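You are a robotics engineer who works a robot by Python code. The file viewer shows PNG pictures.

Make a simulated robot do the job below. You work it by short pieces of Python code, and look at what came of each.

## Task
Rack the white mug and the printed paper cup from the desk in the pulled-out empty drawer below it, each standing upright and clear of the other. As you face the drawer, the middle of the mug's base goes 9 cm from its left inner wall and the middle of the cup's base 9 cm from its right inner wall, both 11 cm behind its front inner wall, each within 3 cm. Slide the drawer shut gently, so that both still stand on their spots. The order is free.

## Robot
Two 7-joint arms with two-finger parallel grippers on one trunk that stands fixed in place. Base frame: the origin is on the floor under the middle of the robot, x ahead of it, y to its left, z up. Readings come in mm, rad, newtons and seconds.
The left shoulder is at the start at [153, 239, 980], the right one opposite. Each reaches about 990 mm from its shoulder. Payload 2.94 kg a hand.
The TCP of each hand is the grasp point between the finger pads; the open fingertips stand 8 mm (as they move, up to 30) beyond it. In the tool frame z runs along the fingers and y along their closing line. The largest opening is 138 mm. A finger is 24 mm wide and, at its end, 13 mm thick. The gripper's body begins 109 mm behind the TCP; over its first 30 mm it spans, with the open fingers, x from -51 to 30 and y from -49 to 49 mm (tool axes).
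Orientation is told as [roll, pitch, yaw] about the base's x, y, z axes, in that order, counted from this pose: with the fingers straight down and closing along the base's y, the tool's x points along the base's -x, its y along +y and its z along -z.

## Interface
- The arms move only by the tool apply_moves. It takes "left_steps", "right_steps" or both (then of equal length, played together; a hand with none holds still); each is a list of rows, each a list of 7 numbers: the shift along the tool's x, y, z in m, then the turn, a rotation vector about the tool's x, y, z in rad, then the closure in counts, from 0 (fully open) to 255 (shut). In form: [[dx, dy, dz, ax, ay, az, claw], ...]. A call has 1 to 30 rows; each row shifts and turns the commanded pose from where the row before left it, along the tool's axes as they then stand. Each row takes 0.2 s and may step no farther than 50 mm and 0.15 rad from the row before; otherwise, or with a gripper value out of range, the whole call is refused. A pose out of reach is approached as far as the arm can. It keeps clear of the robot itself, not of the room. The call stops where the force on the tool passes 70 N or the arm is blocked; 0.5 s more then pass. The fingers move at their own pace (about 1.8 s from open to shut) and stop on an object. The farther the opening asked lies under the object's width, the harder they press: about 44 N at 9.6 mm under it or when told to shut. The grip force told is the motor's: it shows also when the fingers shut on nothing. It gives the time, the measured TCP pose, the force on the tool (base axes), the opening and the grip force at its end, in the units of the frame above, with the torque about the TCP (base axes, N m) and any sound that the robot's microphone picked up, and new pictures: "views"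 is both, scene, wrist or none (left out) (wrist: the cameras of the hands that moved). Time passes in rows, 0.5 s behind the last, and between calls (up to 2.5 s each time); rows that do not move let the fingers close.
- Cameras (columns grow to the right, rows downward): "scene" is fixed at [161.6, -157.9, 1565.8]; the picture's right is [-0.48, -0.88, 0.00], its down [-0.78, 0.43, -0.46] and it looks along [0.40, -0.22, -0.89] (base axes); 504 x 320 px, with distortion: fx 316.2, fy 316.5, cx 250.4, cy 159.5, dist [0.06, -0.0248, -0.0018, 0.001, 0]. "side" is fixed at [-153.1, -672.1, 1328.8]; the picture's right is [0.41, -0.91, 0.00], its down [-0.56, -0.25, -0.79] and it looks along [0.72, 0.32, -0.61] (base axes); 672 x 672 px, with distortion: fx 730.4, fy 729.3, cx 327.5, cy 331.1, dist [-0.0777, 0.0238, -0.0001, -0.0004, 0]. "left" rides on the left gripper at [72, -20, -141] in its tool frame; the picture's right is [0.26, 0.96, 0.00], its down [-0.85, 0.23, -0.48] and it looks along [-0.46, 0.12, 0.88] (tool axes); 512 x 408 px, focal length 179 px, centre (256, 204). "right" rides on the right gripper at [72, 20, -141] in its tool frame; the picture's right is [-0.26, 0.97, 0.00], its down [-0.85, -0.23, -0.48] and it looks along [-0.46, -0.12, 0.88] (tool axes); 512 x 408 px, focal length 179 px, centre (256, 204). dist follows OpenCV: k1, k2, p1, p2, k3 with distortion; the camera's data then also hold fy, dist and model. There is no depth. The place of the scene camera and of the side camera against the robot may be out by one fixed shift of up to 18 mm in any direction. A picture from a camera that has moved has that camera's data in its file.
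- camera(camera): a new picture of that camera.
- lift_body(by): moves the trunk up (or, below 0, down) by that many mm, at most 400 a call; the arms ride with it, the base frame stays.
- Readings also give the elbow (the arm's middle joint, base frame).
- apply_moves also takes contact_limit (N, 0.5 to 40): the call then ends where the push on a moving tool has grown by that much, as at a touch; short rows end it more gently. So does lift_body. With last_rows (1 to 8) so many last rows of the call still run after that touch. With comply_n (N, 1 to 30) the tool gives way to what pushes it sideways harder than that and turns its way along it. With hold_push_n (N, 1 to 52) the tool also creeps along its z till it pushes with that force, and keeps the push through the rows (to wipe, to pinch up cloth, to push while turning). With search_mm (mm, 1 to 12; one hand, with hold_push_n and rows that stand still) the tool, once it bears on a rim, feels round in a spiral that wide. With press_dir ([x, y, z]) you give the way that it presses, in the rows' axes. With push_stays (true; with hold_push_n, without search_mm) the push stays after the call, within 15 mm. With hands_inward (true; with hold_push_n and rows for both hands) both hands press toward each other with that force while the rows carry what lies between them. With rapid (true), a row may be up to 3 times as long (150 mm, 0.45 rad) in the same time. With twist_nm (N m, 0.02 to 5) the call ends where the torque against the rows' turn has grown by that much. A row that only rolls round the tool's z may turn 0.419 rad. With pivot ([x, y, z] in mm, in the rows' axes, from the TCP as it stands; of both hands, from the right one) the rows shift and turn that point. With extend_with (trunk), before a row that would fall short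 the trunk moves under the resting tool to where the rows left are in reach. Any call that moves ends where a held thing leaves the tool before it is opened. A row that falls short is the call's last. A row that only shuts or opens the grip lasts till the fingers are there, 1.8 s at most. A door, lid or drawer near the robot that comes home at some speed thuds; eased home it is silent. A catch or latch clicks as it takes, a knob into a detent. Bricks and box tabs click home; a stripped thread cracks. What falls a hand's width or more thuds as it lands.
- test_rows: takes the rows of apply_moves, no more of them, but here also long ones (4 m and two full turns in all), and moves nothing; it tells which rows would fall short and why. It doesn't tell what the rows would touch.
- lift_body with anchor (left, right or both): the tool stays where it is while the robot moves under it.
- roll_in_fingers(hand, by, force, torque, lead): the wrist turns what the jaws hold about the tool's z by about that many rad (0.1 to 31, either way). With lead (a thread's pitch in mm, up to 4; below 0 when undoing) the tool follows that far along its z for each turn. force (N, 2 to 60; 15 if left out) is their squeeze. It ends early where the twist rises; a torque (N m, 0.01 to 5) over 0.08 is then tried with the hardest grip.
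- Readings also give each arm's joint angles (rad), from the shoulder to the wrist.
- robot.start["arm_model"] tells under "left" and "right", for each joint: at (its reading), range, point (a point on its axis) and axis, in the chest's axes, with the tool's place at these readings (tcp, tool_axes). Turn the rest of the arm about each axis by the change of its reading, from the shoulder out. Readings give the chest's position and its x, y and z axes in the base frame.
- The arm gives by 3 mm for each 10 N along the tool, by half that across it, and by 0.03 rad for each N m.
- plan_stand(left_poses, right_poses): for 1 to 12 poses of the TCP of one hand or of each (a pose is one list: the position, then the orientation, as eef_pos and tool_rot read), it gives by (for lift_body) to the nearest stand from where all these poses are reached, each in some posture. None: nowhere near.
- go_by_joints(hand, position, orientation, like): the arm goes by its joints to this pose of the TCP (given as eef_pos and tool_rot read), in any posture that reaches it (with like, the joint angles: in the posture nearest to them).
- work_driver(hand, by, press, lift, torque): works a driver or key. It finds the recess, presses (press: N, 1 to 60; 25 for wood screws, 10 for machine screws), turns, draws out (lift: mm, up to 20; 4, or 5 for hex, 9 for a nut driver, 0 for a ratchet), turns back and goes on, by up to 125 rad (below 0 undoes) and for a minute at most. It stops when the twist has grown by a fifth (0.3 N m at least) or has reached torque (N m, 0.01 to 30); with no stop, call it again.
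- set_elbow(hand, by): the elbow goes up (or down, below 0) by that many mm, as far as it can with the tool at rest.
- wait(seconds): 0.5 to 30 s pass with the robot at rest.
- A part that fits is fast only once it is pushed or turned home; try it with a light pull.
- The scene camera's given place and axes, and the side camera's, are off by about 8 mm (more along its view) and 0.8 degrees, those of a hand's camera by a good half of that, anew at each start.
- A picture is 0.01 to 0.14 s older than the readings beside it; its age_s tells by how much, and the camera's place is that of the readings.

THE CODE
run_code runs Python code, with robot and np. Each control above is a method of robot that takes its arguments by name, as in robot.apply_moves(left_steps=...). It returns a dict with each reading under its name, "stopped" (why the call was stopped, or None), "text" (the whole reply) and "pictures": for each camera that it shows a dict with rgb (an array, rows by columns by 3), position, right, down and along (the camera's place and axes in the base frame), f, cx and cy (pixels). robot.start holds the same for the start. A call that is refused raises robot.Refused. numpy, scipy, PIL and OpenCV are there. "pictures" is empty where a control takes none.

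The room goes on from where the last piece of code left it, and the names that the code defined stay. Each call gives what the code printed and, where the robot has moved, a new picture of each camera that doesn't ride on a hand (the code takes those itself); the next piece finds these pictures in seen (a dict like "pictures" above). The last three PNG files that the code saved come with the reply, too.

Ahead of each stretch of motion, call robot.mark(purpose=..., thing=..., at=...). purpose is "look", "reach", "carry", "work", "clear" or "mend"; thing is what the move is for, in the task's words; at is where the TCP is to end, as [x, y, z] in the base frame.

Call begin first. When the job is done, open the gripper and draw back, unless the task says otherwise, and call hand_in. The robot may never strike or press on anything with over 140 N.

Request:
begin()

```text
The code runs in /workdir/runs/start0.
time_s: 0.0
left_eef_pos: [501.5, -94.9, 1006.6]
left_tool_rot: [0.0, 0.0, -0.001]
left_wrist_force: [1.2, -0.1, 0.2]
left_ft_torque: [-0.02, -0.02, 0.0]
left_finger_gap: 138.0
left_finger_force: 0.1
left_joint angles: [2.14, 0.506, -0.799, 1.749, 1.998, -2.009, 1.887]
left_elbow: [503.2, 226.0, 1106.6]
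right_eef_pos: [322.4, -490.8, 1038.4]
right_tool_rot: [0.0, -0.001, -0.001]
right_wrist_force: [-0.7, -0.2, -0.1]
right_ft_torque: [-0.01, -0.02, 0.02]
right_finger_gap: 137.9
right_finger_force: 0.1
right_joint angles: [1.405, 2.56, -0.546, 2.126, 2.491, -1.859, 0.316]
right_elbow: [-12.9, -510.3, 1171.0]
trunk travel left (down, up): [-132.0, 602.0]
chest position: [106.2, 0.1, 961.2]
chest axes: [[0.955, 0.0003, -0.2966], [-0.0002, 1.0, 0.0004], [0.2966, -0.0003, 0.955]]
at 0 s; pictures: scene, side
```

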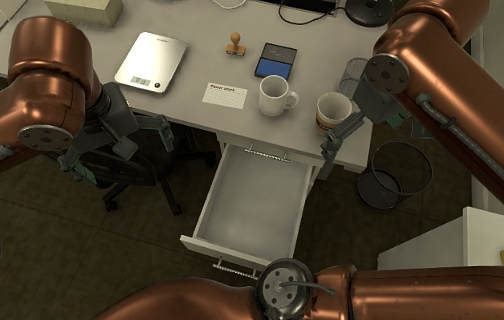

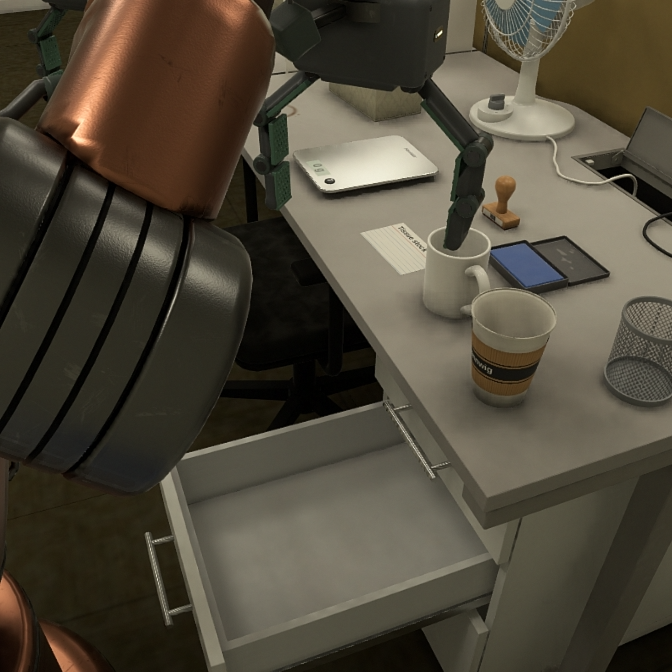

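```python
import numpy as np, cv2
from PIL import Image
print(robot.start.keys())
print(robot.start['arm_model'])
P={}
for c in ['scene','side','left','right']:
    r=robot.camera(camera=c)
    p=r['pictures'][c]
    P[c]=p
    print(c,{k:v for k,v in p.items() if k!='rgb'})
Image.fromarray(P['scene']['rgb']).resize((1512,960),Image.LANCZOS).save('scene0.png')
Image.fromarray(P['left']['rgb']).resize((1024,816),Image.LANCZOS).save('left0.png')
Image.fromarray(P['right']['rgb']).resize((1024,816),Image.LANCZOS).save('right0.png')
```

```text
dict_keys(['stopped', 'text', 'time_s', 'left_eef_pos', 'left_tool_rot', 'left_wrist_force', 'left_ft_torque', 'left_finger_gap', 'left_finger_force', 'left_joint angles', 'left_elbow', 'right_eef_pos', 'right_tool_rot', 'right_wrist_force', 'right_ft_torque', 'right_finger_gap', 'right_finger_force', 'right_joint angles', 'right_elbow', 'trunk travel left (down, up)', 'chest position', 'chest axes', 'pictures', 'arm_model'])
{'left': {'at': [2.14047, 0.5058, -0.79988, 1.74812, 1.9991, -2.00887, 1.88635], 'range': [[-1.15192, 2.96706], [-0.40143, 2.56563], [-2.56563, 2.56563], [0.03491, 2.51327], [-2.86234, 2.86234], [-2.00713, 2.00713], [-3.00197, 3.00197]], 'point': [[19.6, 175.3, 0.0], [38.0, 239.3, 32.1], [130.6, 243.7, 95.6], [338.6, 226.5, 257.3], [319.3, 127.7, 312.9], [286.1, -94.9, 407.2], [302.5, -94.9, 354.6]], 'axis': [[0.0, -0.9554, -0.2952], [-0.5396, -0.2485, 0.8044], [-0.8241, -0.0393, -0.565], [0.5069, -0.4961, -0.7049], [0.3941, 0.8607, -0.3224], [-0.9079, 0.3101, -0.282], [-0.2964, 0.0006, 0.9551]], 'slides': [False, False, False, False, False, False, False], 'tcp': [362.3, -95.0, 161.7], 'tool_axes': [[-0.9551, -0.0002, -0.2964], [-0.0001, 1.0, -0.0006], [0.2964, -0.0006, -0.9551]]}, 'right': {'at': [1.40586, 2.56005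, -0.54716, 2.12494, 2.49058, -1.85947, 0.31643], 'range': [[-1.15192, 2.96706], [-0.40143, 2.56563], [-2.56563, 2.56563], [0.03491, 2.51327], [-2.86234, 2.86234], [-2.00713, 2.00713], [-3.00197, 3.00197]], 'point': [[19.6, -174.6, 0.1], [41.1, -243.1, 17.6], [-29.3, -322.5, 54.4], [-176.8, -510.3, 167.0], [-97.9, -497.8, 249.7], [106.3, -489.9, 383.0], [122.6, -490.0, 330.5]], 'axis': [[-0.0002, -0.9552, 0.2958], [-0.1639, -0.2918, -0.9423], [-0.6275, -0.7063, 0.3278], [-0.5648, 0.7027, 0.4327], [0.786, 0.2982, 0.5416], [0.2968, -0.9504, 0.0926], [0.2962, -0.0005, -0.9551]], 'slides': [False, False, False, False, False, False, False], 'tcp': [182.4, -490.1, 137.6], 'tool_axes': [[-0.9551, 0.0002, -0.2962], [0.0004, 1.0, -0.0004], [0.2962, -0.0005, -0.9551]]}}
scene {'position': array([ 161.6, -157.9, 1565.8]), 'right': array([-0.4828, -0.8757,  0.    ]), 'down': array([-0.7782,  0.4291, -0.4586]), 'along': array([ 0.4016, -0.2214, -0.8887]), 'f': 316.2, 'cx': 250.4, 'cy': 159.5, 'fy': 316.5, 'dist': array([ 0.06  , -0.0248, -0.0018,  0.001 ,  0.    ]), 'model': 'radial', 'age_s': 0.054}
side {'position': array([-153.1, -672.1, 1328.8]), 'right': array([ 0.4058, -0.9139,  0.    ]), 'down': array([-0.5574, -0.2475, -0.7925]), 'along': array([ 0.7243,  0.3216, -0.6098]), 'f': 730.4, 'cx': 327.5, 'cy': 331.1, 'fy': 729.3, 'dist': array([-0.0777,  0.0238, -0.0001, -0.0004,  0.    ]), 'model': 'radial', 'age_s': 0.049}
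left {'position': array([ 429.7, -114.2, 1148.3]), 'right': array([-2.615e-01,  9.652e-01,  8.000e-04]), 'down': array([0.8485, 0.2296, 0.4768]), 'along': array([ 0.46  ,  0.1253, -0.879 ]), 'f': 179.1, 'cx': 256.0, 'cy': 204.0, 'age_s': 0.057}
right {'position': array([ 251.2, -471.4, 1178.5]), 'right': array([ 2.622e-01,  9.650e-01, -1.000e-04]), 'down': array([ 0.849 , -0.2306,  0.4755]), 'along': array([ 0.4588, -0.1247, -0.8797]), 'f': 179.1, 'cx': 256.0, 'cy': 204.0, 'age_s': 0.055}
at 0 s; pictures: scene0.png, left0.png, right0.png
```

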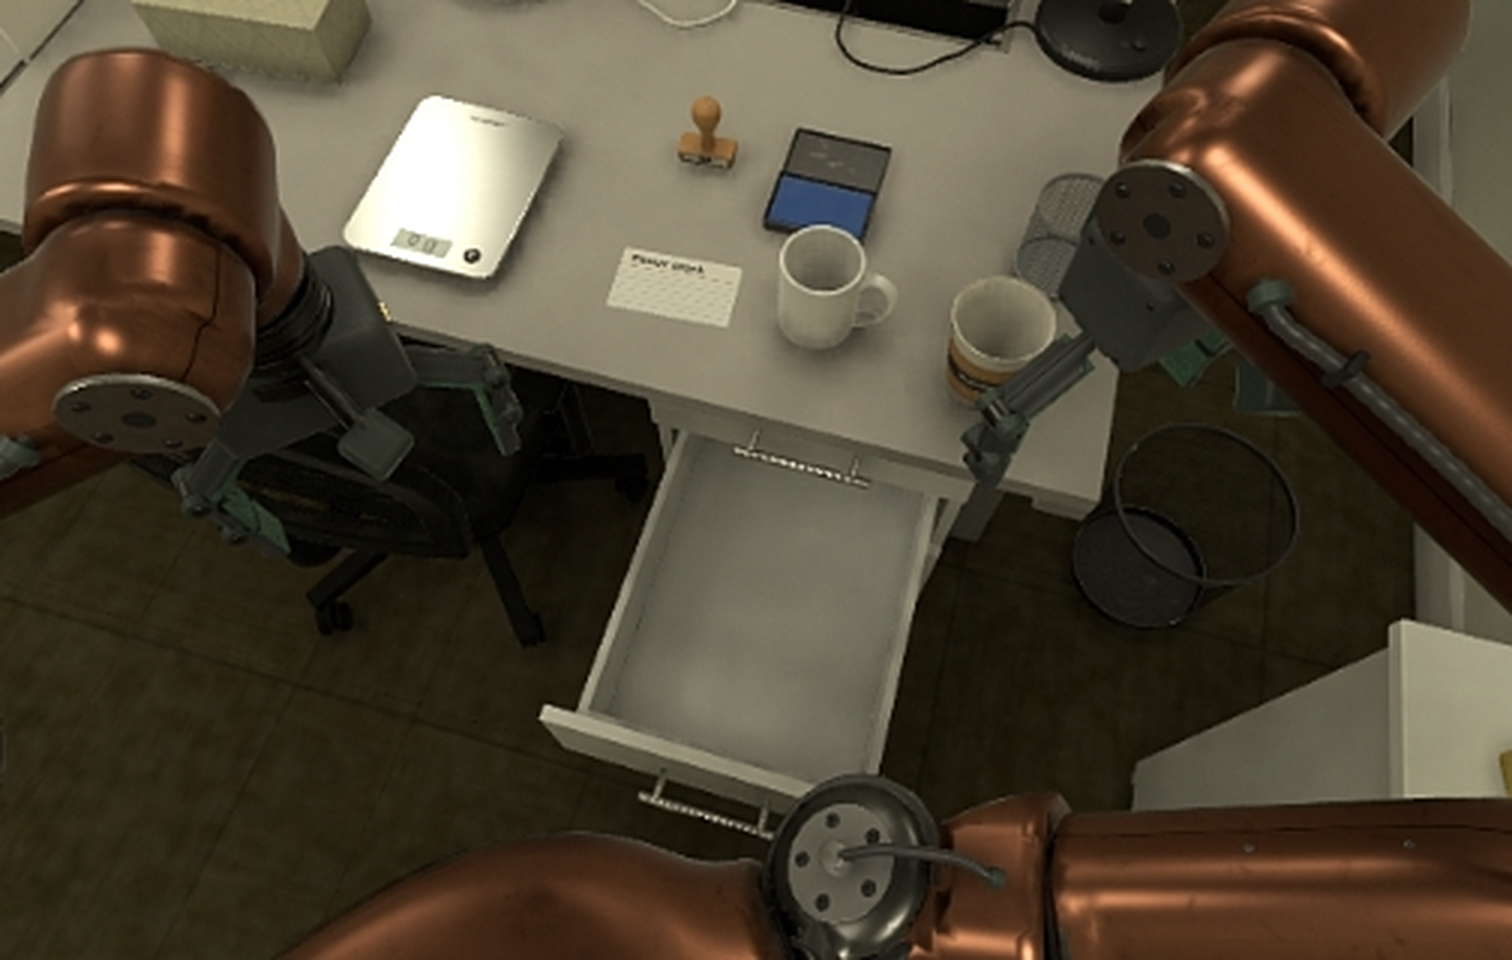

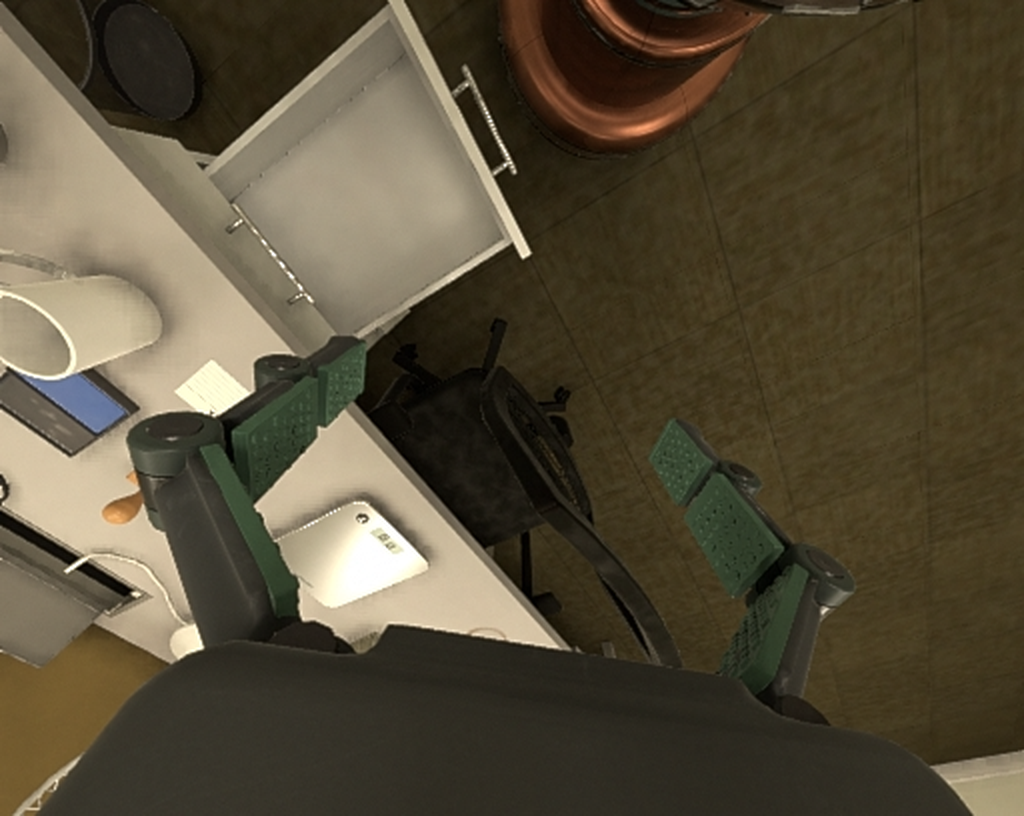

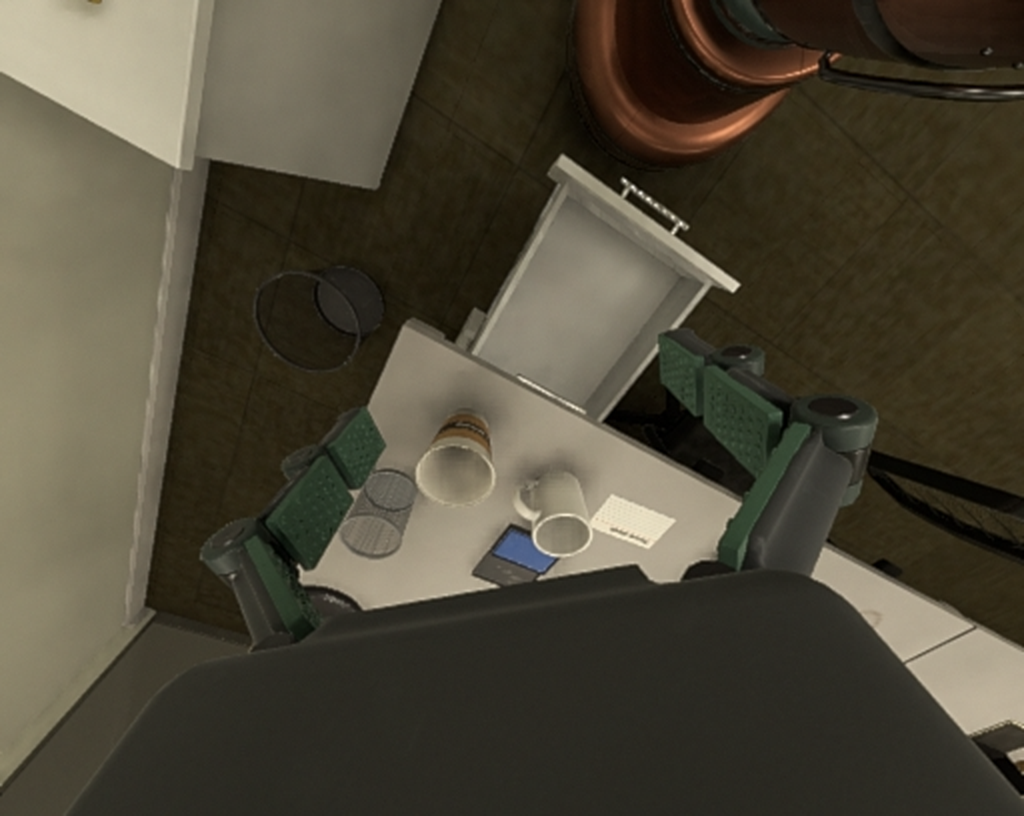

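```python
from PIL import ImageDraw
def grab(c,n=4):
    ims=[]
    for i in range(n):
        p=robot.camera(camera=c)['pictures'][c]
        ims.append(p['rgb'].astype(float))
    p=dict(p); p['rgb']=np.clip(np.mean(ims,0),0,255).astype(np.uint8)
    return p
for c in ['scene','side','left','right']:
    P[c]=grab(c,5)
def Kof(p):
    return np.array([[p['f'],0,p['cx']],[0,p.get('fy',p['f']),p['cy']],[0,0,1.]])
def Dof(p):
    return np.array(p.get('dist',np.zeros(5)),float)
def Rof(p):
    return np.stack([p['right'],p['down'],p['along']],1).astype(float)
def ray(p,uv):
    n=cv2.undistortPoints(np.array(uv,float).reshape(1,1,2),Kof(p),Dof(p)).ravel()
    d=Rof(p)@np.array([n[0],n[1],1.]); return np.array(p['position'],float),d/np.linalg.norm(d)
def proj(p,X):
    X=np.atleast_2d(np.array(X,float))
    Xc=(X-np.array(p['position']))@Rof(p)
    uv,_=cv2.projectPoints(Xc,np.zeros(3),np.zeros(3),Kof(p),Dof(p))
    return uv.reshape(-1,2)
def onz(p,uv,z):
    o,d=ray(p,uv); return o+d*(z-o[2])/d[2]
def tri(obs):
    A=np.zeros((3,3));b=np.zeros(3)
    for p,uv in obs:
        o,d=ray(p,uv);M=np.eye(3)-np.outer(d,d);A+=M;b+=M@o
    X=np.linalg.solve(A,b)
    return X,[np.round(proj(p,X)[0]-uv,1) for p,uv in obs]
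def crop(p,x0,y0,x1,y1,s,name,step=10,gain=1.0,marks=None,lines=None):
    a=np.clip(p['rgb'].astype(float)*gain,0,255).astype(np.uint8)
    im=Image.fromarray(a[y0:y1,x0:x1]).resize(((x1-x0)*s,(y1-y0)*s),Image.BICUBIC)
    d=ImageDraw.Draw(im)
    T=lambda u,v:((u-x0+.5)*s,(v-y0+.5)*s)
    for x in range((x0//step+1)*step,x1,step):
        X=T(x,0)[0]; d.line([X,0,X,8],fill=(255,255,0)); d.text((X-8,9),str(x),fill=(255,255,0))
        for y in range((y0//step+1)*step,y1,step):
            X,Y=T(x,y); d.point([X,Y],fill=(0,255,255)); d.point([X+1,Y],fill=(0,0,255))
    for y in range((y0//step+1)*step,y1,step):
        Y=T(0,y)[1]; d.line([0,Y,8,Y],fill=(255,255,0)); d.text((10,Y-5),str(y),fill=(255,255,0))
    if marks is not None:
        for u,v in marks:
            X,Y=T(u,v); d.ellipse([X-2,Y-2,X+2,Y+2],outline=(255,0,0))
    if lines is not None:
        for L in lines:
            d.line([T(u,v) for u,v in L],fill=(255,0,0))
    im.save(name)
crop(P['scene'],170,125,340,290,6,'a.png',gain=1.3)
crop(P['side'],130,370,530,672,3,'b.png',step=20,gain=1.3)
crop(P['right'],190,60,390,230,6,'c.png',gain=1.2)
```

```text
at 0 s; pictures: a.png, b.png, c.png
```

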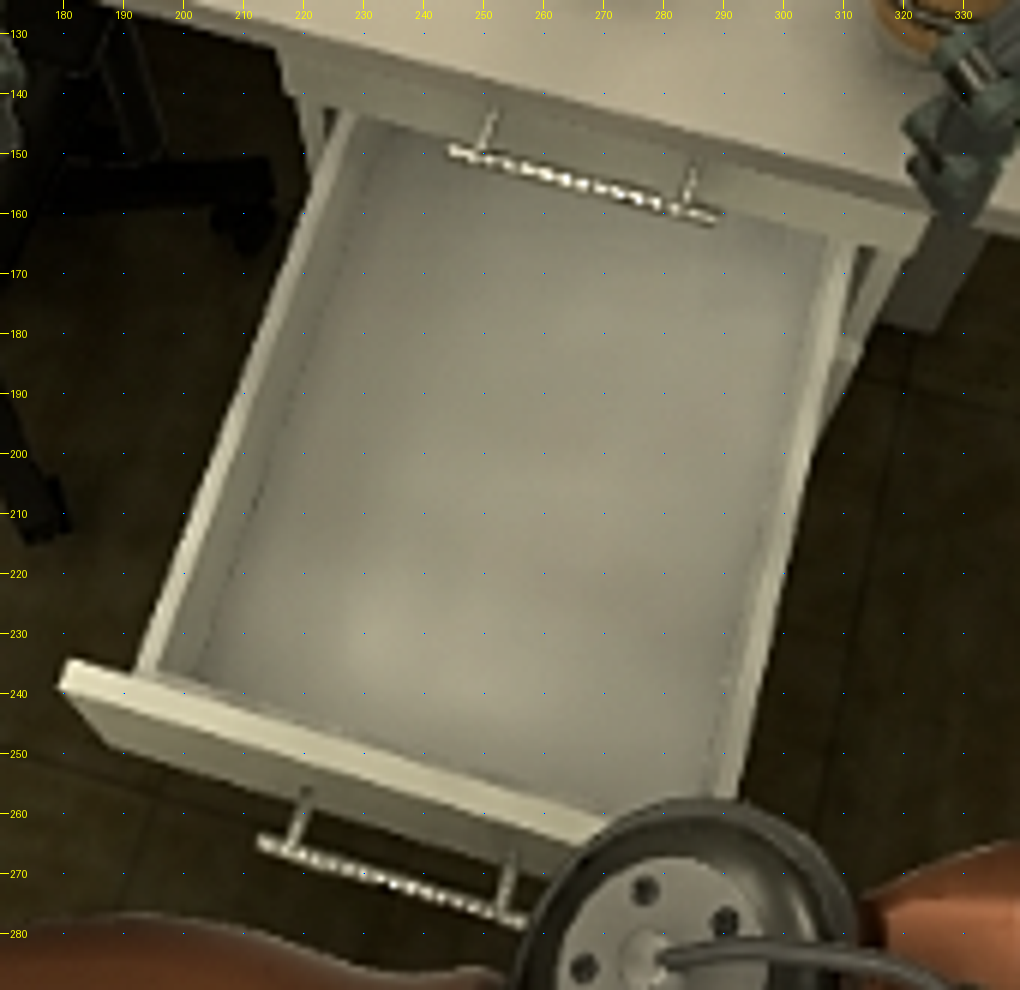

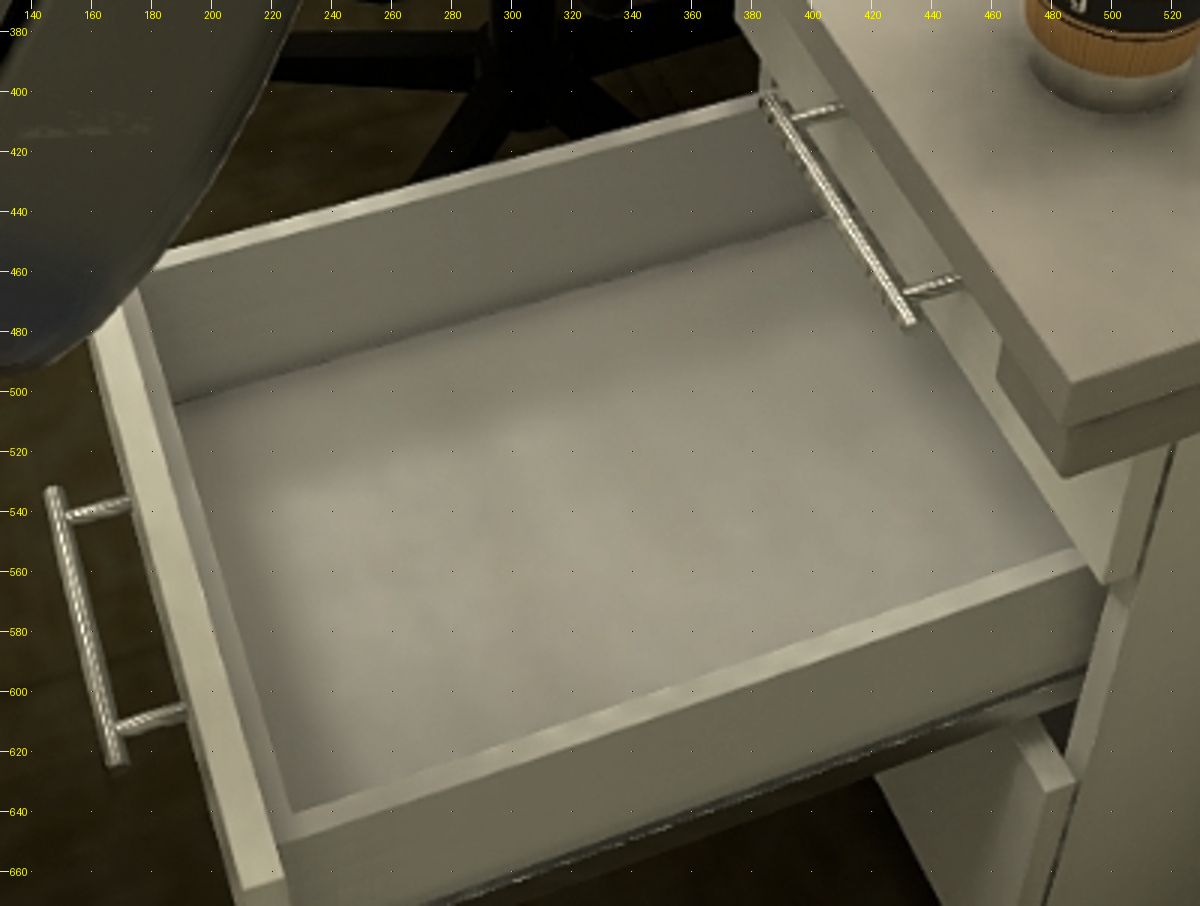

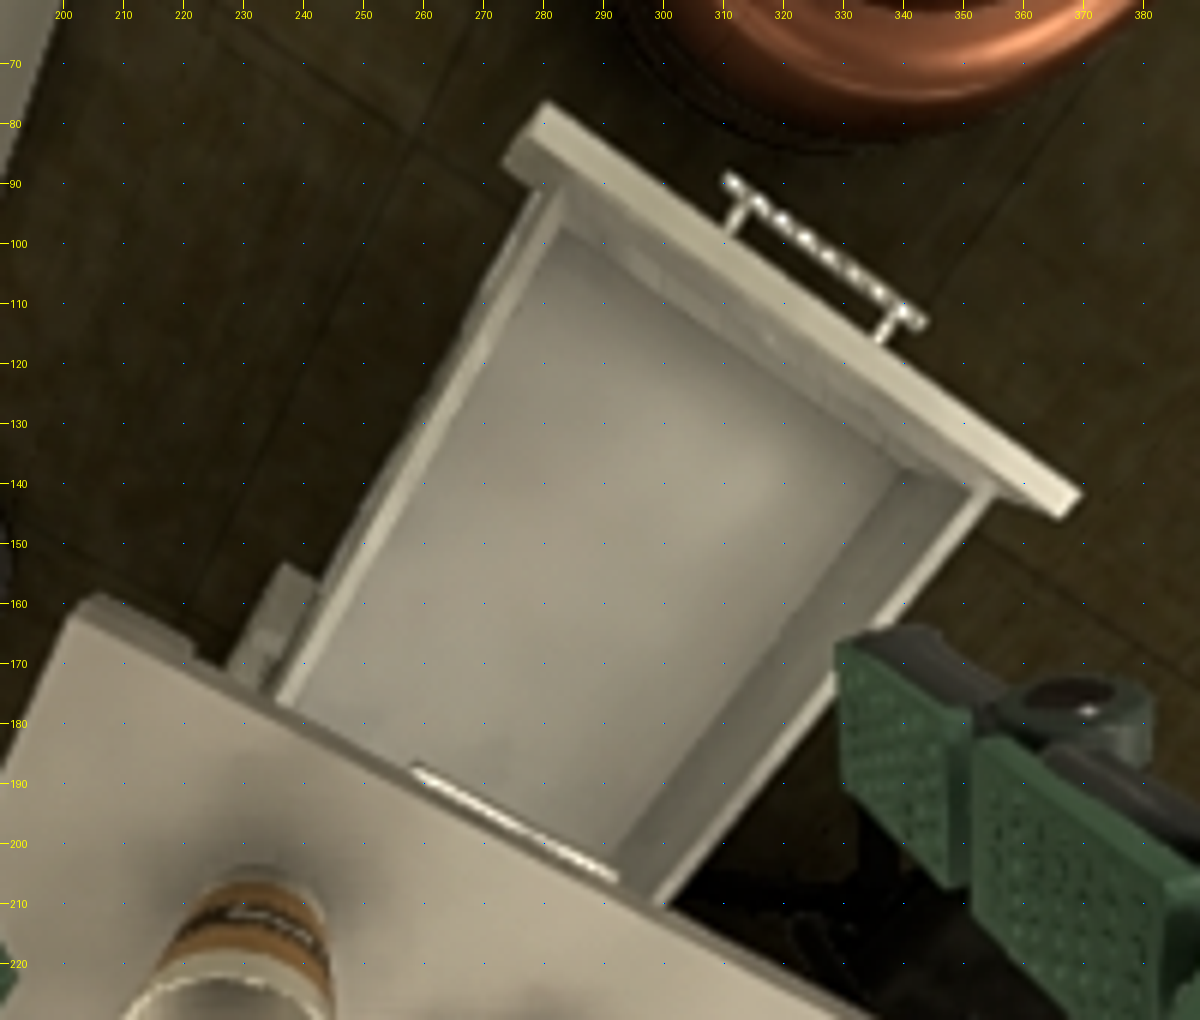

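```python
crop(P['left'],85,0,285,185,6,'a.png',gain=1.1)
crop(P['side'],340,160,672,420,4,'b.png',step=20,gain=1.2)
crop(P['scene'],190,25,385,180,6,'c.png',gain=1.2)
```

```text
at 0 s; pictures: a.png, b.png, c.png
```

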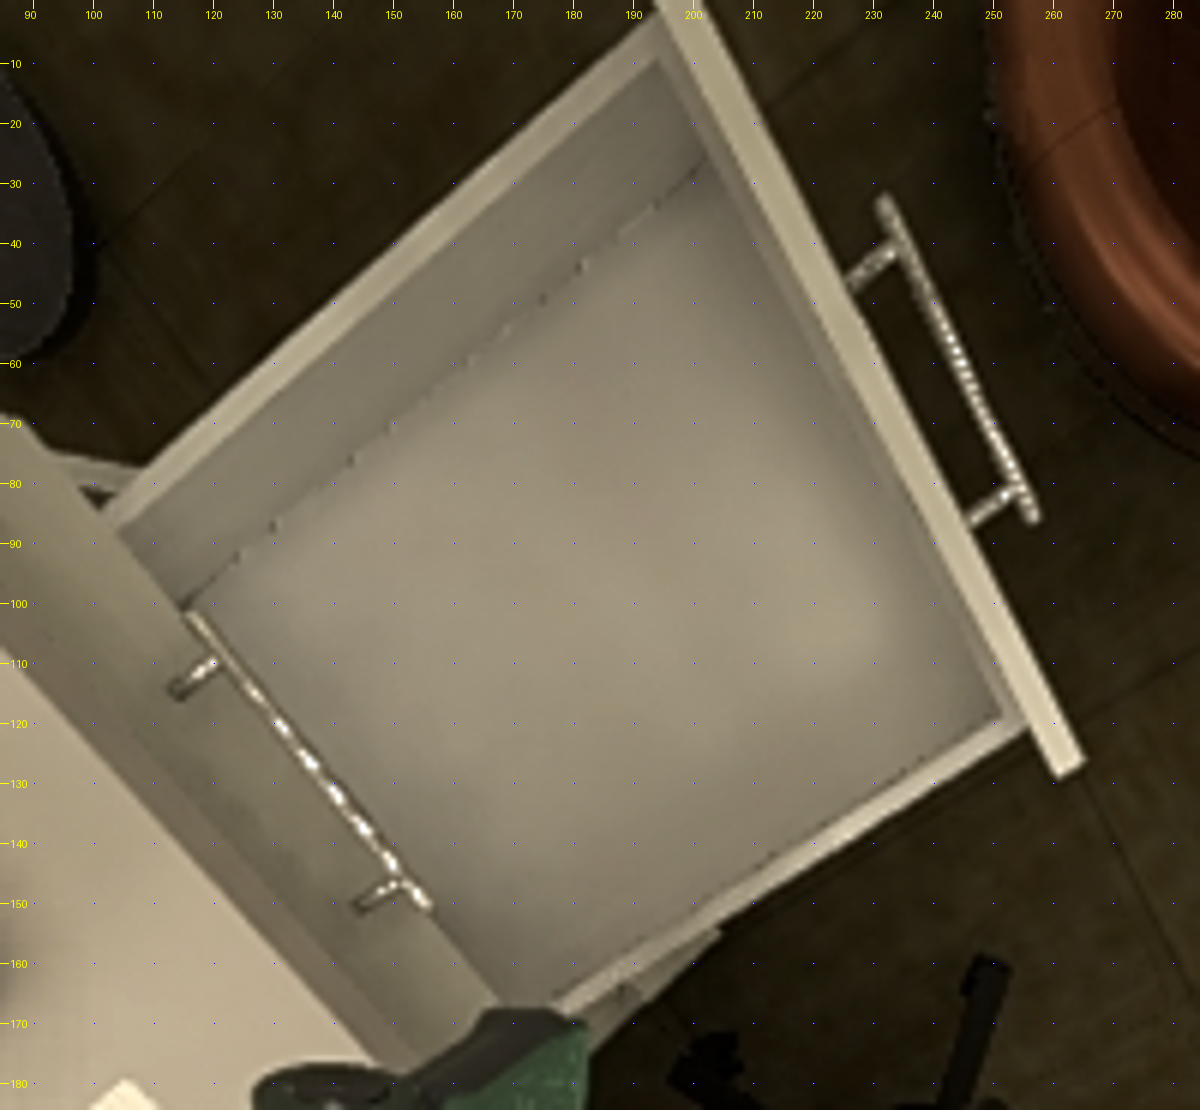

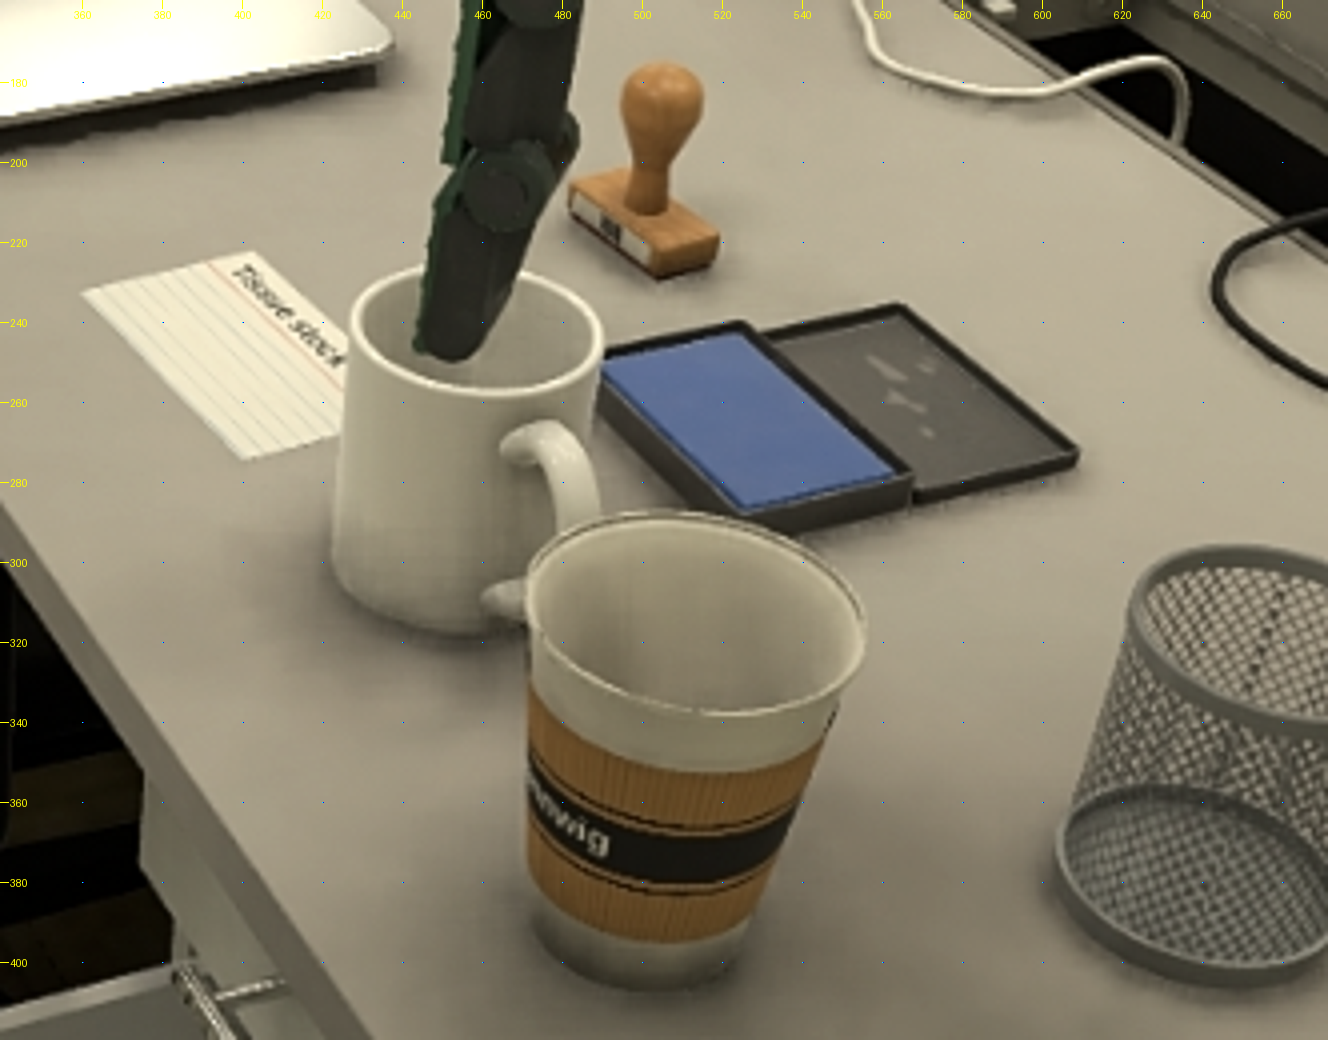

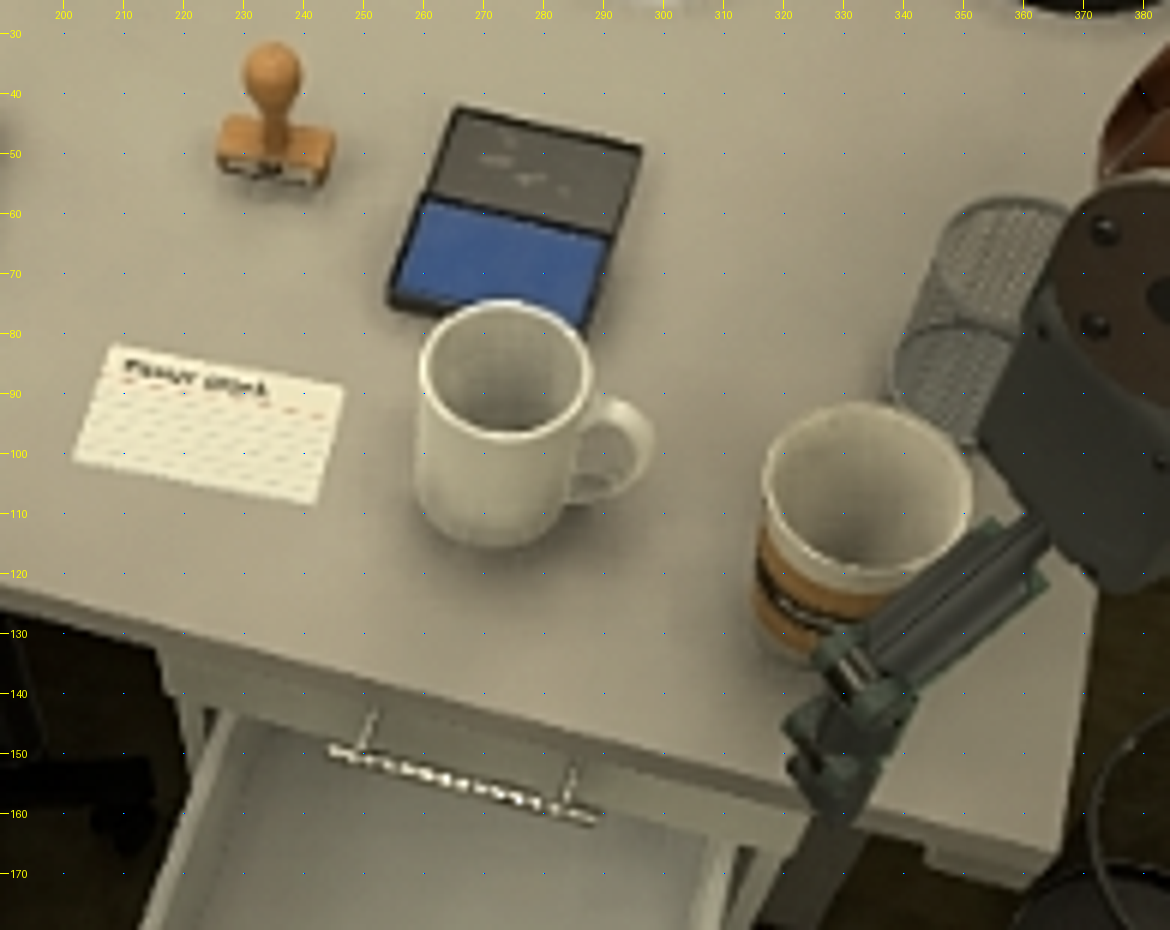

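```python
crop(P['right'],160,150,350,300,6,'a.png',gain=1.1)
crop(P['left'],0,110,230,320,5,'b.png',gain=1.0)
crop(P['side'],270,100,540,290,4,'c.png',step=20,gain=1.1)
```

```text
at 0 s; pictures: a.png, b.png, c.png
```

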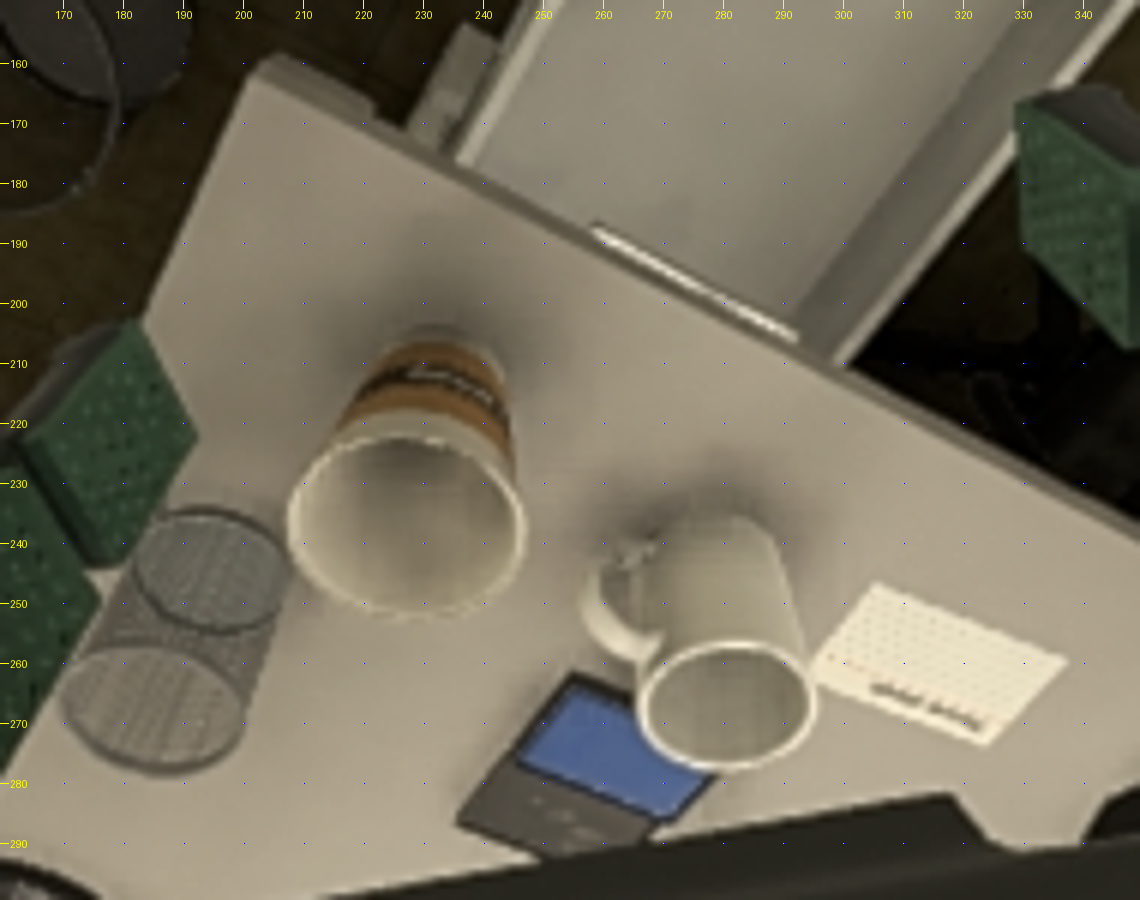

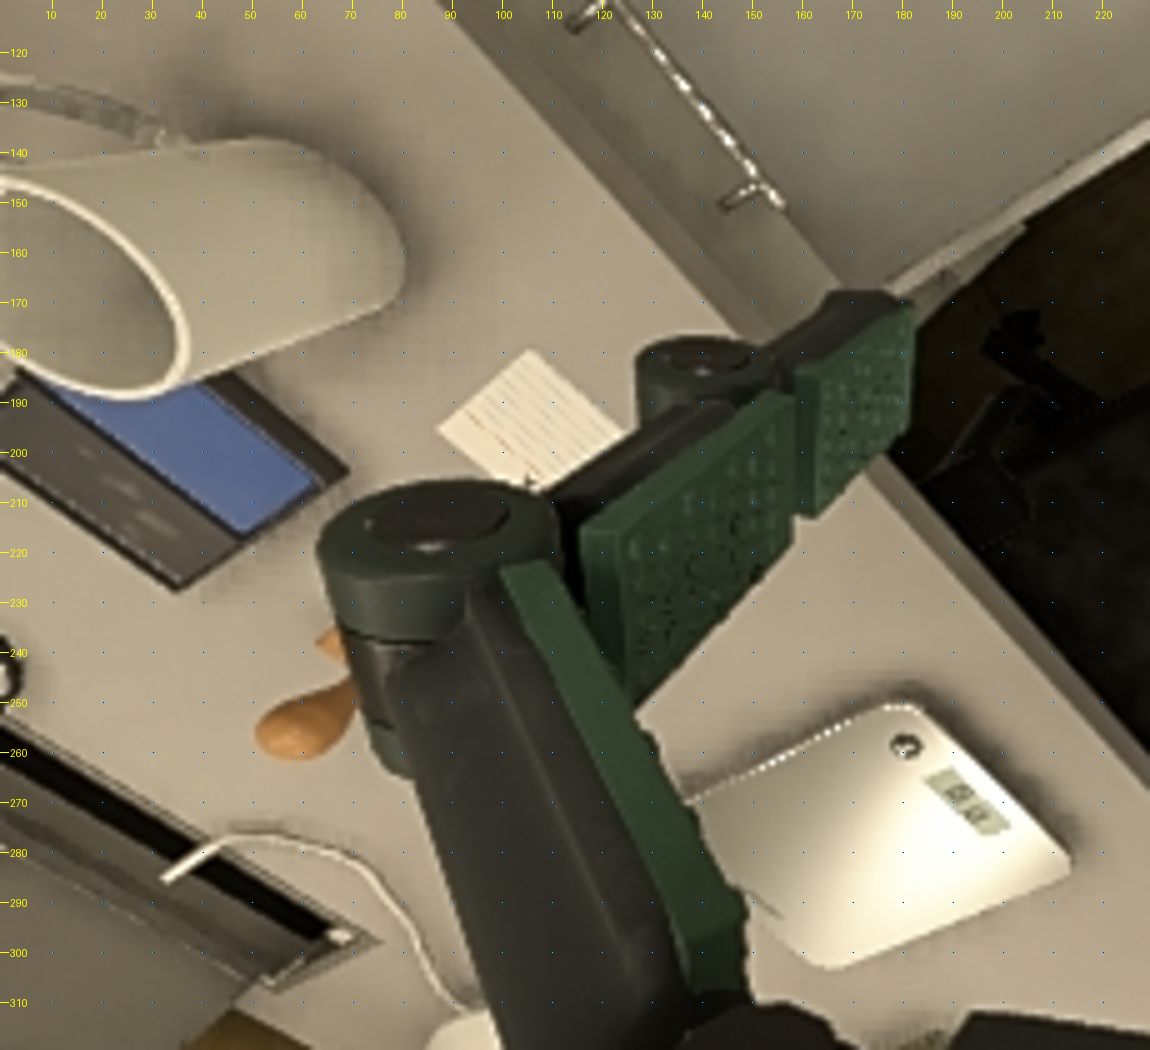

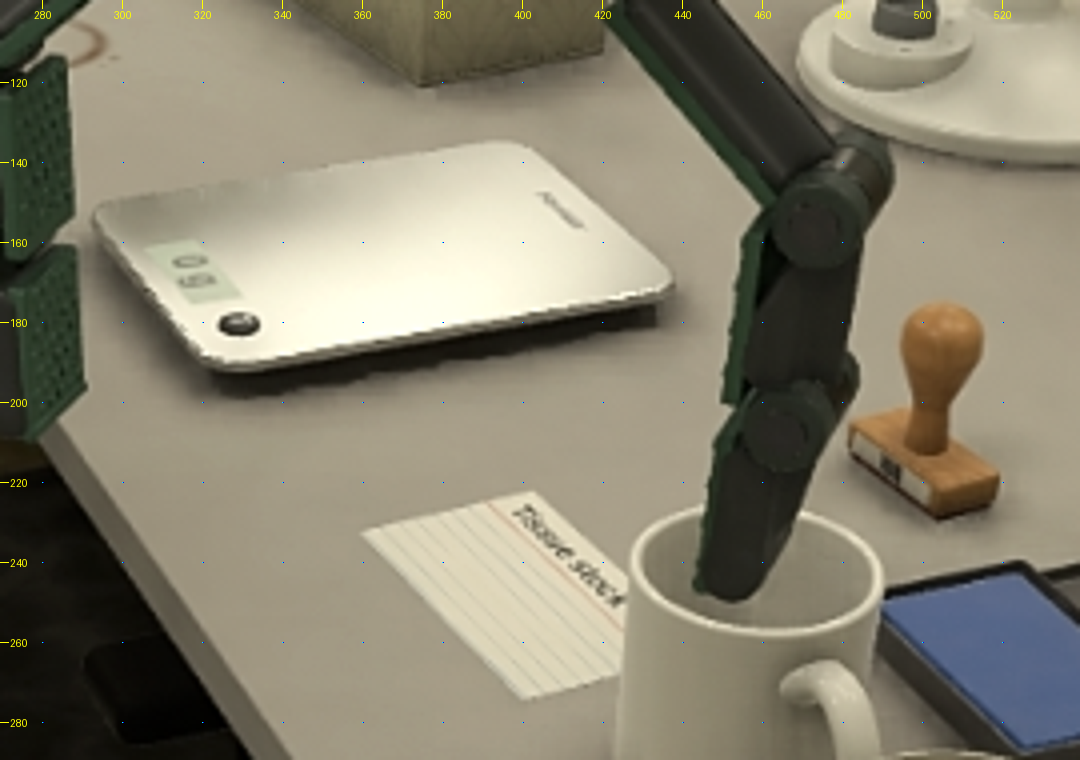

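```python
from scipy.optimize import least_squares
from scipy.spatial.transform import Rotation as Rot
OBS={
'fpLo':{'scene':(179.2,238.8),'right':(369.8,141.8),'left':(265.3,126.5)},
'fpLi':{'scene':(181.0,234.3),'right':(366.2,146.2),'left':(260.8,129.3)},
'fpRo':{'side':(210.2,667.2),'right':(280.5,76.2)},
'fpRi':{'side':(223.5,662.8),'right':(278,80.2)},
'hL':{'scene':(212.5,264.8),'side':(147.2,532.8),'right':(343.7,113.5),'left':(257,86.5)},
'hR':{'side':(168.8,623.8),'right':(310.7,89.2),'left':(231.7,32.2)},
'hjL':{'scene':(218.2,266.3),'side':(149.5,541.8),'right':(339.5,110.8),'left':(254.3,80.7)},
'hjR':{'scene':(253.5,277.3),'side':(166.2,612.5),'right':(314.2,92),'left':(235.3,40)},
'uL':{'scene':(244,149.3),'side':(385.5,402.2),'right':(292.3,206),'left':(156,151)},
'uR':{'scene':(289,161),'side':(432.8,476.8),'right':(258.3,187.5),'left':(116.2,101.7)},
'ujL':{'scene':(249.8,150.7),'side':(390.5,409.5),'left':(152,146.2)},
'ujR':{'scene':(283.8,159.7),'side':(427.2,467.8),'left':(121.8,108.7)},
'inL':{'scene':(195.8,236.5),'left':(251.5,118.5)},
'inR':{'side':(227.2,640.5),'left':(194,9.5)},
'desk':{'scene':(366.2,166.5),'side':(486.8,497.2),'right':(201.2,162.3)},
'cFL':{'scene':(208,81.8),'side':(402.5,222),'right':(324,273.8)},
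'cFR':{'scene':(247,88.8),'left':(86.7,195.1)},
'cNR':{'scene':(242.2,108.5),'side':(401,274.5),'right':(305.5,246.5),'left':(105.5,179.3)},
'cNL':{'scene':(201.5,101.3),'side':(359.8,232.8),'right':(337.5,259.5)},
'btn':{'scene':(156.9,84.9),'side':(329.3,180.3),'left':(180.7,258.7)},
'knob':{'scene':(234.8,36.2),'side':(505,185.3),'left':(58.9,255.1)},
'inkL':{'scene':(265.7,42.2),'side':(564.8,235.5),'left':(34.9,227.9)},
'inkR':{'scene':(296.7,48.8),'side':(609.3,272.3),'right':(235.5,286.5)},
}
X0={}
for k,o in OBS.items():
    X,e=tri([(P[c],np.array(uv)) for c,uv in o.items()]); X0[k]=X
    print(k,X.round(1),[list(x) for x in e])
cams=['scene','side','left','right']
def adj(p,v):
    q=dict(p); R=Rot.from_rotvec(v[3:6]).as_matrix()
    q['position']=np.array(p['position'])+v[:3]
    for k in ['right','down','along']: q[k]=R@np.array(p[k])
    return q
keys=list(OBS)
def res(x):
    r=[]; sh=x[24:27]
    Q={}
    for i,c in enumerate(cams):
        v=x[6*i:6*i+6].copy()
        s=(5,0.008) if i<2 else (2.7,0.005)
        r+=list(v[:3]/s[0])+list(v[3:]/s[1])
        if i<2: v[:3]+=sh
        Q[c]=adj(P[c],v)
    r+=list(sh/8)
    for j,k in enumerate(keys):
        X=x[27+3*j:30+3*j]
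        for c,uv in OBS[k].items(): r+=list((proj(Q[c],X)[0]-uv)/0.5)
    res.Q=Q
    return np.array(r)
x0=np.r_[np.zeros(27),np.concatenate([X0[k] for k in keys])]
s=least_squares(res,x0,x_scale='jac',loss='soft_l1')
res(s.x);Q=res.Q
print(s.cost, s.x[:24].reshape(4,6).round(4), s.x[24:27])
XA={k:s.x[27+3*j:30+3*j] for j,k in enumerate(keys)}
for k in keys: print(k,XA[k].round(1),[ (proj(Q[c],XA[k])[0]-uv).round(1).tolist() for c,uv in OBS[k].items()])
```

```text
fpLo [490.6 -69.2 454.4] [[np.float64(2.9), np.float64(5.0)], [np.float64(2.1), np.float64(2.1)], [np.float64(-1.8), np.float64(2.7)]]
fpLi [504.1 -81.1 451.1] [[np.float64(2.9), np.float64(4.6)], [np.float64(2.0), np.float64(1.8)], [np.float64(-1.5), np.float64(2.7)]]
fpRo [ 187.1 -371.4  489. ] [[np.float64(2.5), np.float64(0.2)], [np.float64(0.8), np.float64(-0.8)]]
fpRi [ 196.2 -383.1  493.3] [[np.float64(1.3), np.float64(0.1)], [np.float64(0.4), np.float64(-0.4)]]
hL [ 373.6 -131.9  388.1] [[np.float64(2.6), np.float64(3.8)], [np.float64(1.0), np.float64(1.7)], [np.float64(3.2), np.float64(2.1)], [np.float64(-1.8), np.float64(1.7)]]
hR [ 250.8 -249.9  389.1] [[np.float64(-0.7), np.float64(4.8)], [np.float64(2.7), np.float64(0.1)], [np.float64(-2.4), np.float64(-0.0)]]
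hjL [ 359.5 -146.7  389.6] [[np.float64(2.4), np.float64(3.8)], [np.float64(1.3), np.float64(2.3)], [np.float64(3.5), np.float64(2.0)], [np.float64(-2.2), np.float64(1.5)]]
hjR [ 269.3 -236.3  387.8] [[np.float64(1.7), np.float64(3.8)], [np.float64(1.2), np.float64(2.1)], [np.float64(3.3), np.float64(1.9)], [np.float64(-3.0), np.float64(1.2)]]
uL [ 656.3 -413.6  528.8] [[np.float64(2.4), np.float64(5.0)], [np.float64(0.1), np.float64(3.7)], [np.float64(2.4), np.float64(3.2)], [np.float64(-2.2), np.float64(2.7)]]
uR [ 533.9 -529.8  534.6] [[np.float64(1.6), np.float64(5.0)], [np.float64(-0.1), np.float64(3.4)], [np.float64(2.2), np.float64(3.1)], [np.float64(-3.7), np.float64(2.1)]]
ujL [ 644.4 -424.4  536.3] [[np.float64(0.7), np.float64(3.9)], [np.float64(-0.8), np.float64(-0.4)], [np.float64(-2.7), np.float64(3.6)]]
ujR [ 553.3 -514.2  534.9] [[np.float64(0.4), np.float64(3.9)], [np.float64(-0.8), np.float64(-0.5)], [np.float64(-3.2), np.float64(3.6)]]
inL [ 463.7 -121.3  543.6] [[np.float64(-0.6), np.float64(0.5)], [np.float64(-0.8), np.float64(-0.1)]]
inR [ 244.1 -349.4  439.6] [[np.float64(-2.8), np.float64(1.0)], [np.float64(-1.1), np.float64(0.8)]]
desk [ 336.5 -626.4  765.6] [[np.float64(1.6), np.float64(3.7)], [np.float64(0.2), np.float64(-1.5)], [np.float64(0.8), np.float64(4.2)]]
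cFL [ 830.4 -371.4  752.3] [[np.float64(0.9), np.float64(4.5)], [np.float64(3.0), np.float64(5.2)], [np.float64(2.8), np.float64(6.0)]]
cFR [ 740.3 -471.5  753.6] [[np.float64(1.9), np.float64(4.8)], [np.float64(-2.3), np.float64(6.2)]]
cNR [ 674.7 -418.6  757.4] [[np.float64(1.9), np.float64(5.7)], [np.float64(0.4), np.float64(6.2)], [np.float64(2.5), np.float64(4.7)], [np.float64(-2.9), np.float64(4.0)]]
cNL [ 771.1 -321.2  751.7] [[np.float64(1.1), np.float64(4.1)], [np.float64(2.6), np.float64(5.4)], [np.float64(3.1), np.float64(5.8)]]
btn [ 868.6 -221.8  783.2] [[np.float64(2.0), np.float64(4.3)], [np.float64(0.1), np.float64(2.4)], [np.float64(-1.7), np.float64(6.4)]]
knob [ 893.3 -509.6  823.5] [[np.float64(1.7), np.float64(5.6)], [np.float64(1.4), np.float64(1.5)], [np.float64(-3.5), np.float64(7.8)]]
inkL [ 874.1 -614.   768.9] [[np.float64(0.9), np.float64(5.1)], [np.float64(0.9), np.float64(1.9)], [np.float64(-4.5), np.float64(6.8)]]
inkR [ 803.  -693.5  761.3] [[np.float64(0.3), np.float64(5.3)], [np.float64(3.2), np.float64(4.4)], [np.float64(1.3), np.float64(6.3)]]
14.28271971008724 [[ 1.4286e+00 -1.6326e+00 -4.3959e+00  7.0000e-03  1.5500e-02 -1.5000e-03]
 [-3.4847e+00 -9.3000e-02  6.1910e-01 -1.6000e-03  3.6000e-03  2.6000e-03]
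 [ 1.6835e+00 -4.4970e-01 -1.7700e+00 -2.0000e-03 -1.8000e-03  3.0000e-04]
 [-1.0709e+00  9.8240e-01  4.1543e+00  3.4000e-03 -4.0000e-03  2.4000e-03]] [ -4.32127927  -4.95288908 -13.47300485]
fpLo [484.2 -68.  452. ] [[0.1, 0.3], [0.1, 0.0], [-0.3, 0.2]]
fpLi [497.5 -79.9 448.8] [[0.1, -0.1], [0.1, -0.3], [-0.0, 0.2]]
fpRo [ 185.7 -364.   446.4] [[0.0, 0.0], [0.1, -0.0]]
fpRi [ 195.2 -377.6  451.9] [[-0.2, -0.0], [-0.6, 0.3]]
hL [ 368.4 -128.4  363.5] [[0.2, 0.2], [-0.0, -0.1], [-0.3, 0.0], [0.2, 0.1]]
hR [ 248.1 -248.9  367.1] [[-0.1, -0.0], [-0.1, -0.3], [-0.3, 0.3]]
hjL [ 354.1 -143.4  366.1] [[-0.0, 0.1], [0.1, 0.0], [0.2, 0.0], [-0.0, -0.1]]
hjR [ 262.6 -234.6  364.4] [[-0.4, -0.0], [-0.0, 0.1], [0.3, 0.1], [-0.5, -0.1]]
uL [ 653.5 -414.6  512.4] [[0.4, 0.1], [0.1, -0.1], [0.0, -0.0], [0.3, 0.0]]
uR [ 531.2 -532.1  516.5] [[-0.0, 0.1], [0.0, 0.1], [0.3, 0.1], [-0.1, 0.0]]
ujL [ 639.3 -428.2  513.8] [[-0.3, -0.1], [0.1, 0.0], [-0.0, -0.2]]
ujR [ 546.9 -518.9  513.5] [[-0.3, -0.1], [0.0, 0.0], [-0.1, -0.1]]
inL [ 472.6 -120.6  424.5] [[0.2, -0.1], [0.3, 0.0]]
inR [ 238.6 -354.7  416.9] [[0.1, -0.0], [0.3, -0.1]]
desk [ 331.9 -630.7  742.5] [[-0.0, -0.2], [0.1, -0.0], [0.1, -0.4]]
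cFL [ 810.9 -372.   748.8] [[0.0, 0.1], [0.0, 0.0], [0.1, 0.1]]
cFR [ 725.9 -467.5  749.4] [[0.1, 0.1], [-0.0, 0.1]]
cNR [ 670.2 -419.2  747.1] [[-0.2, -0.2], [-0.1, 0.0], [-0.3, 0.2], [0.0, -0.2]]
cNL [ 754.2 -322.4  747.3] [[0.0, -0.2], [-0.1, 0.0], [0.0, -0.1]]
btn [ 859.6 -224.   769.1] [[-0.0, -0.3], [-0.1, 0.1], [-0.1, -0.1]]
knob [ 881.9 -510.6  810. ] [[0.5, 0.5], [0.2, -0.4], [0.3, -0.0]]
inkL [ 864.8 -615.2  754.5] [[-0.1, -0.1], [-0.1, 0.1], [-0.1, 0.0]]
inkR [ 788.2 -691.1  753.8] [[-0.0, 0.1], [-0.1, 0.1], [-0.1, 0.4]]
at 0 s; pictures: none, as the robot has not moved
```

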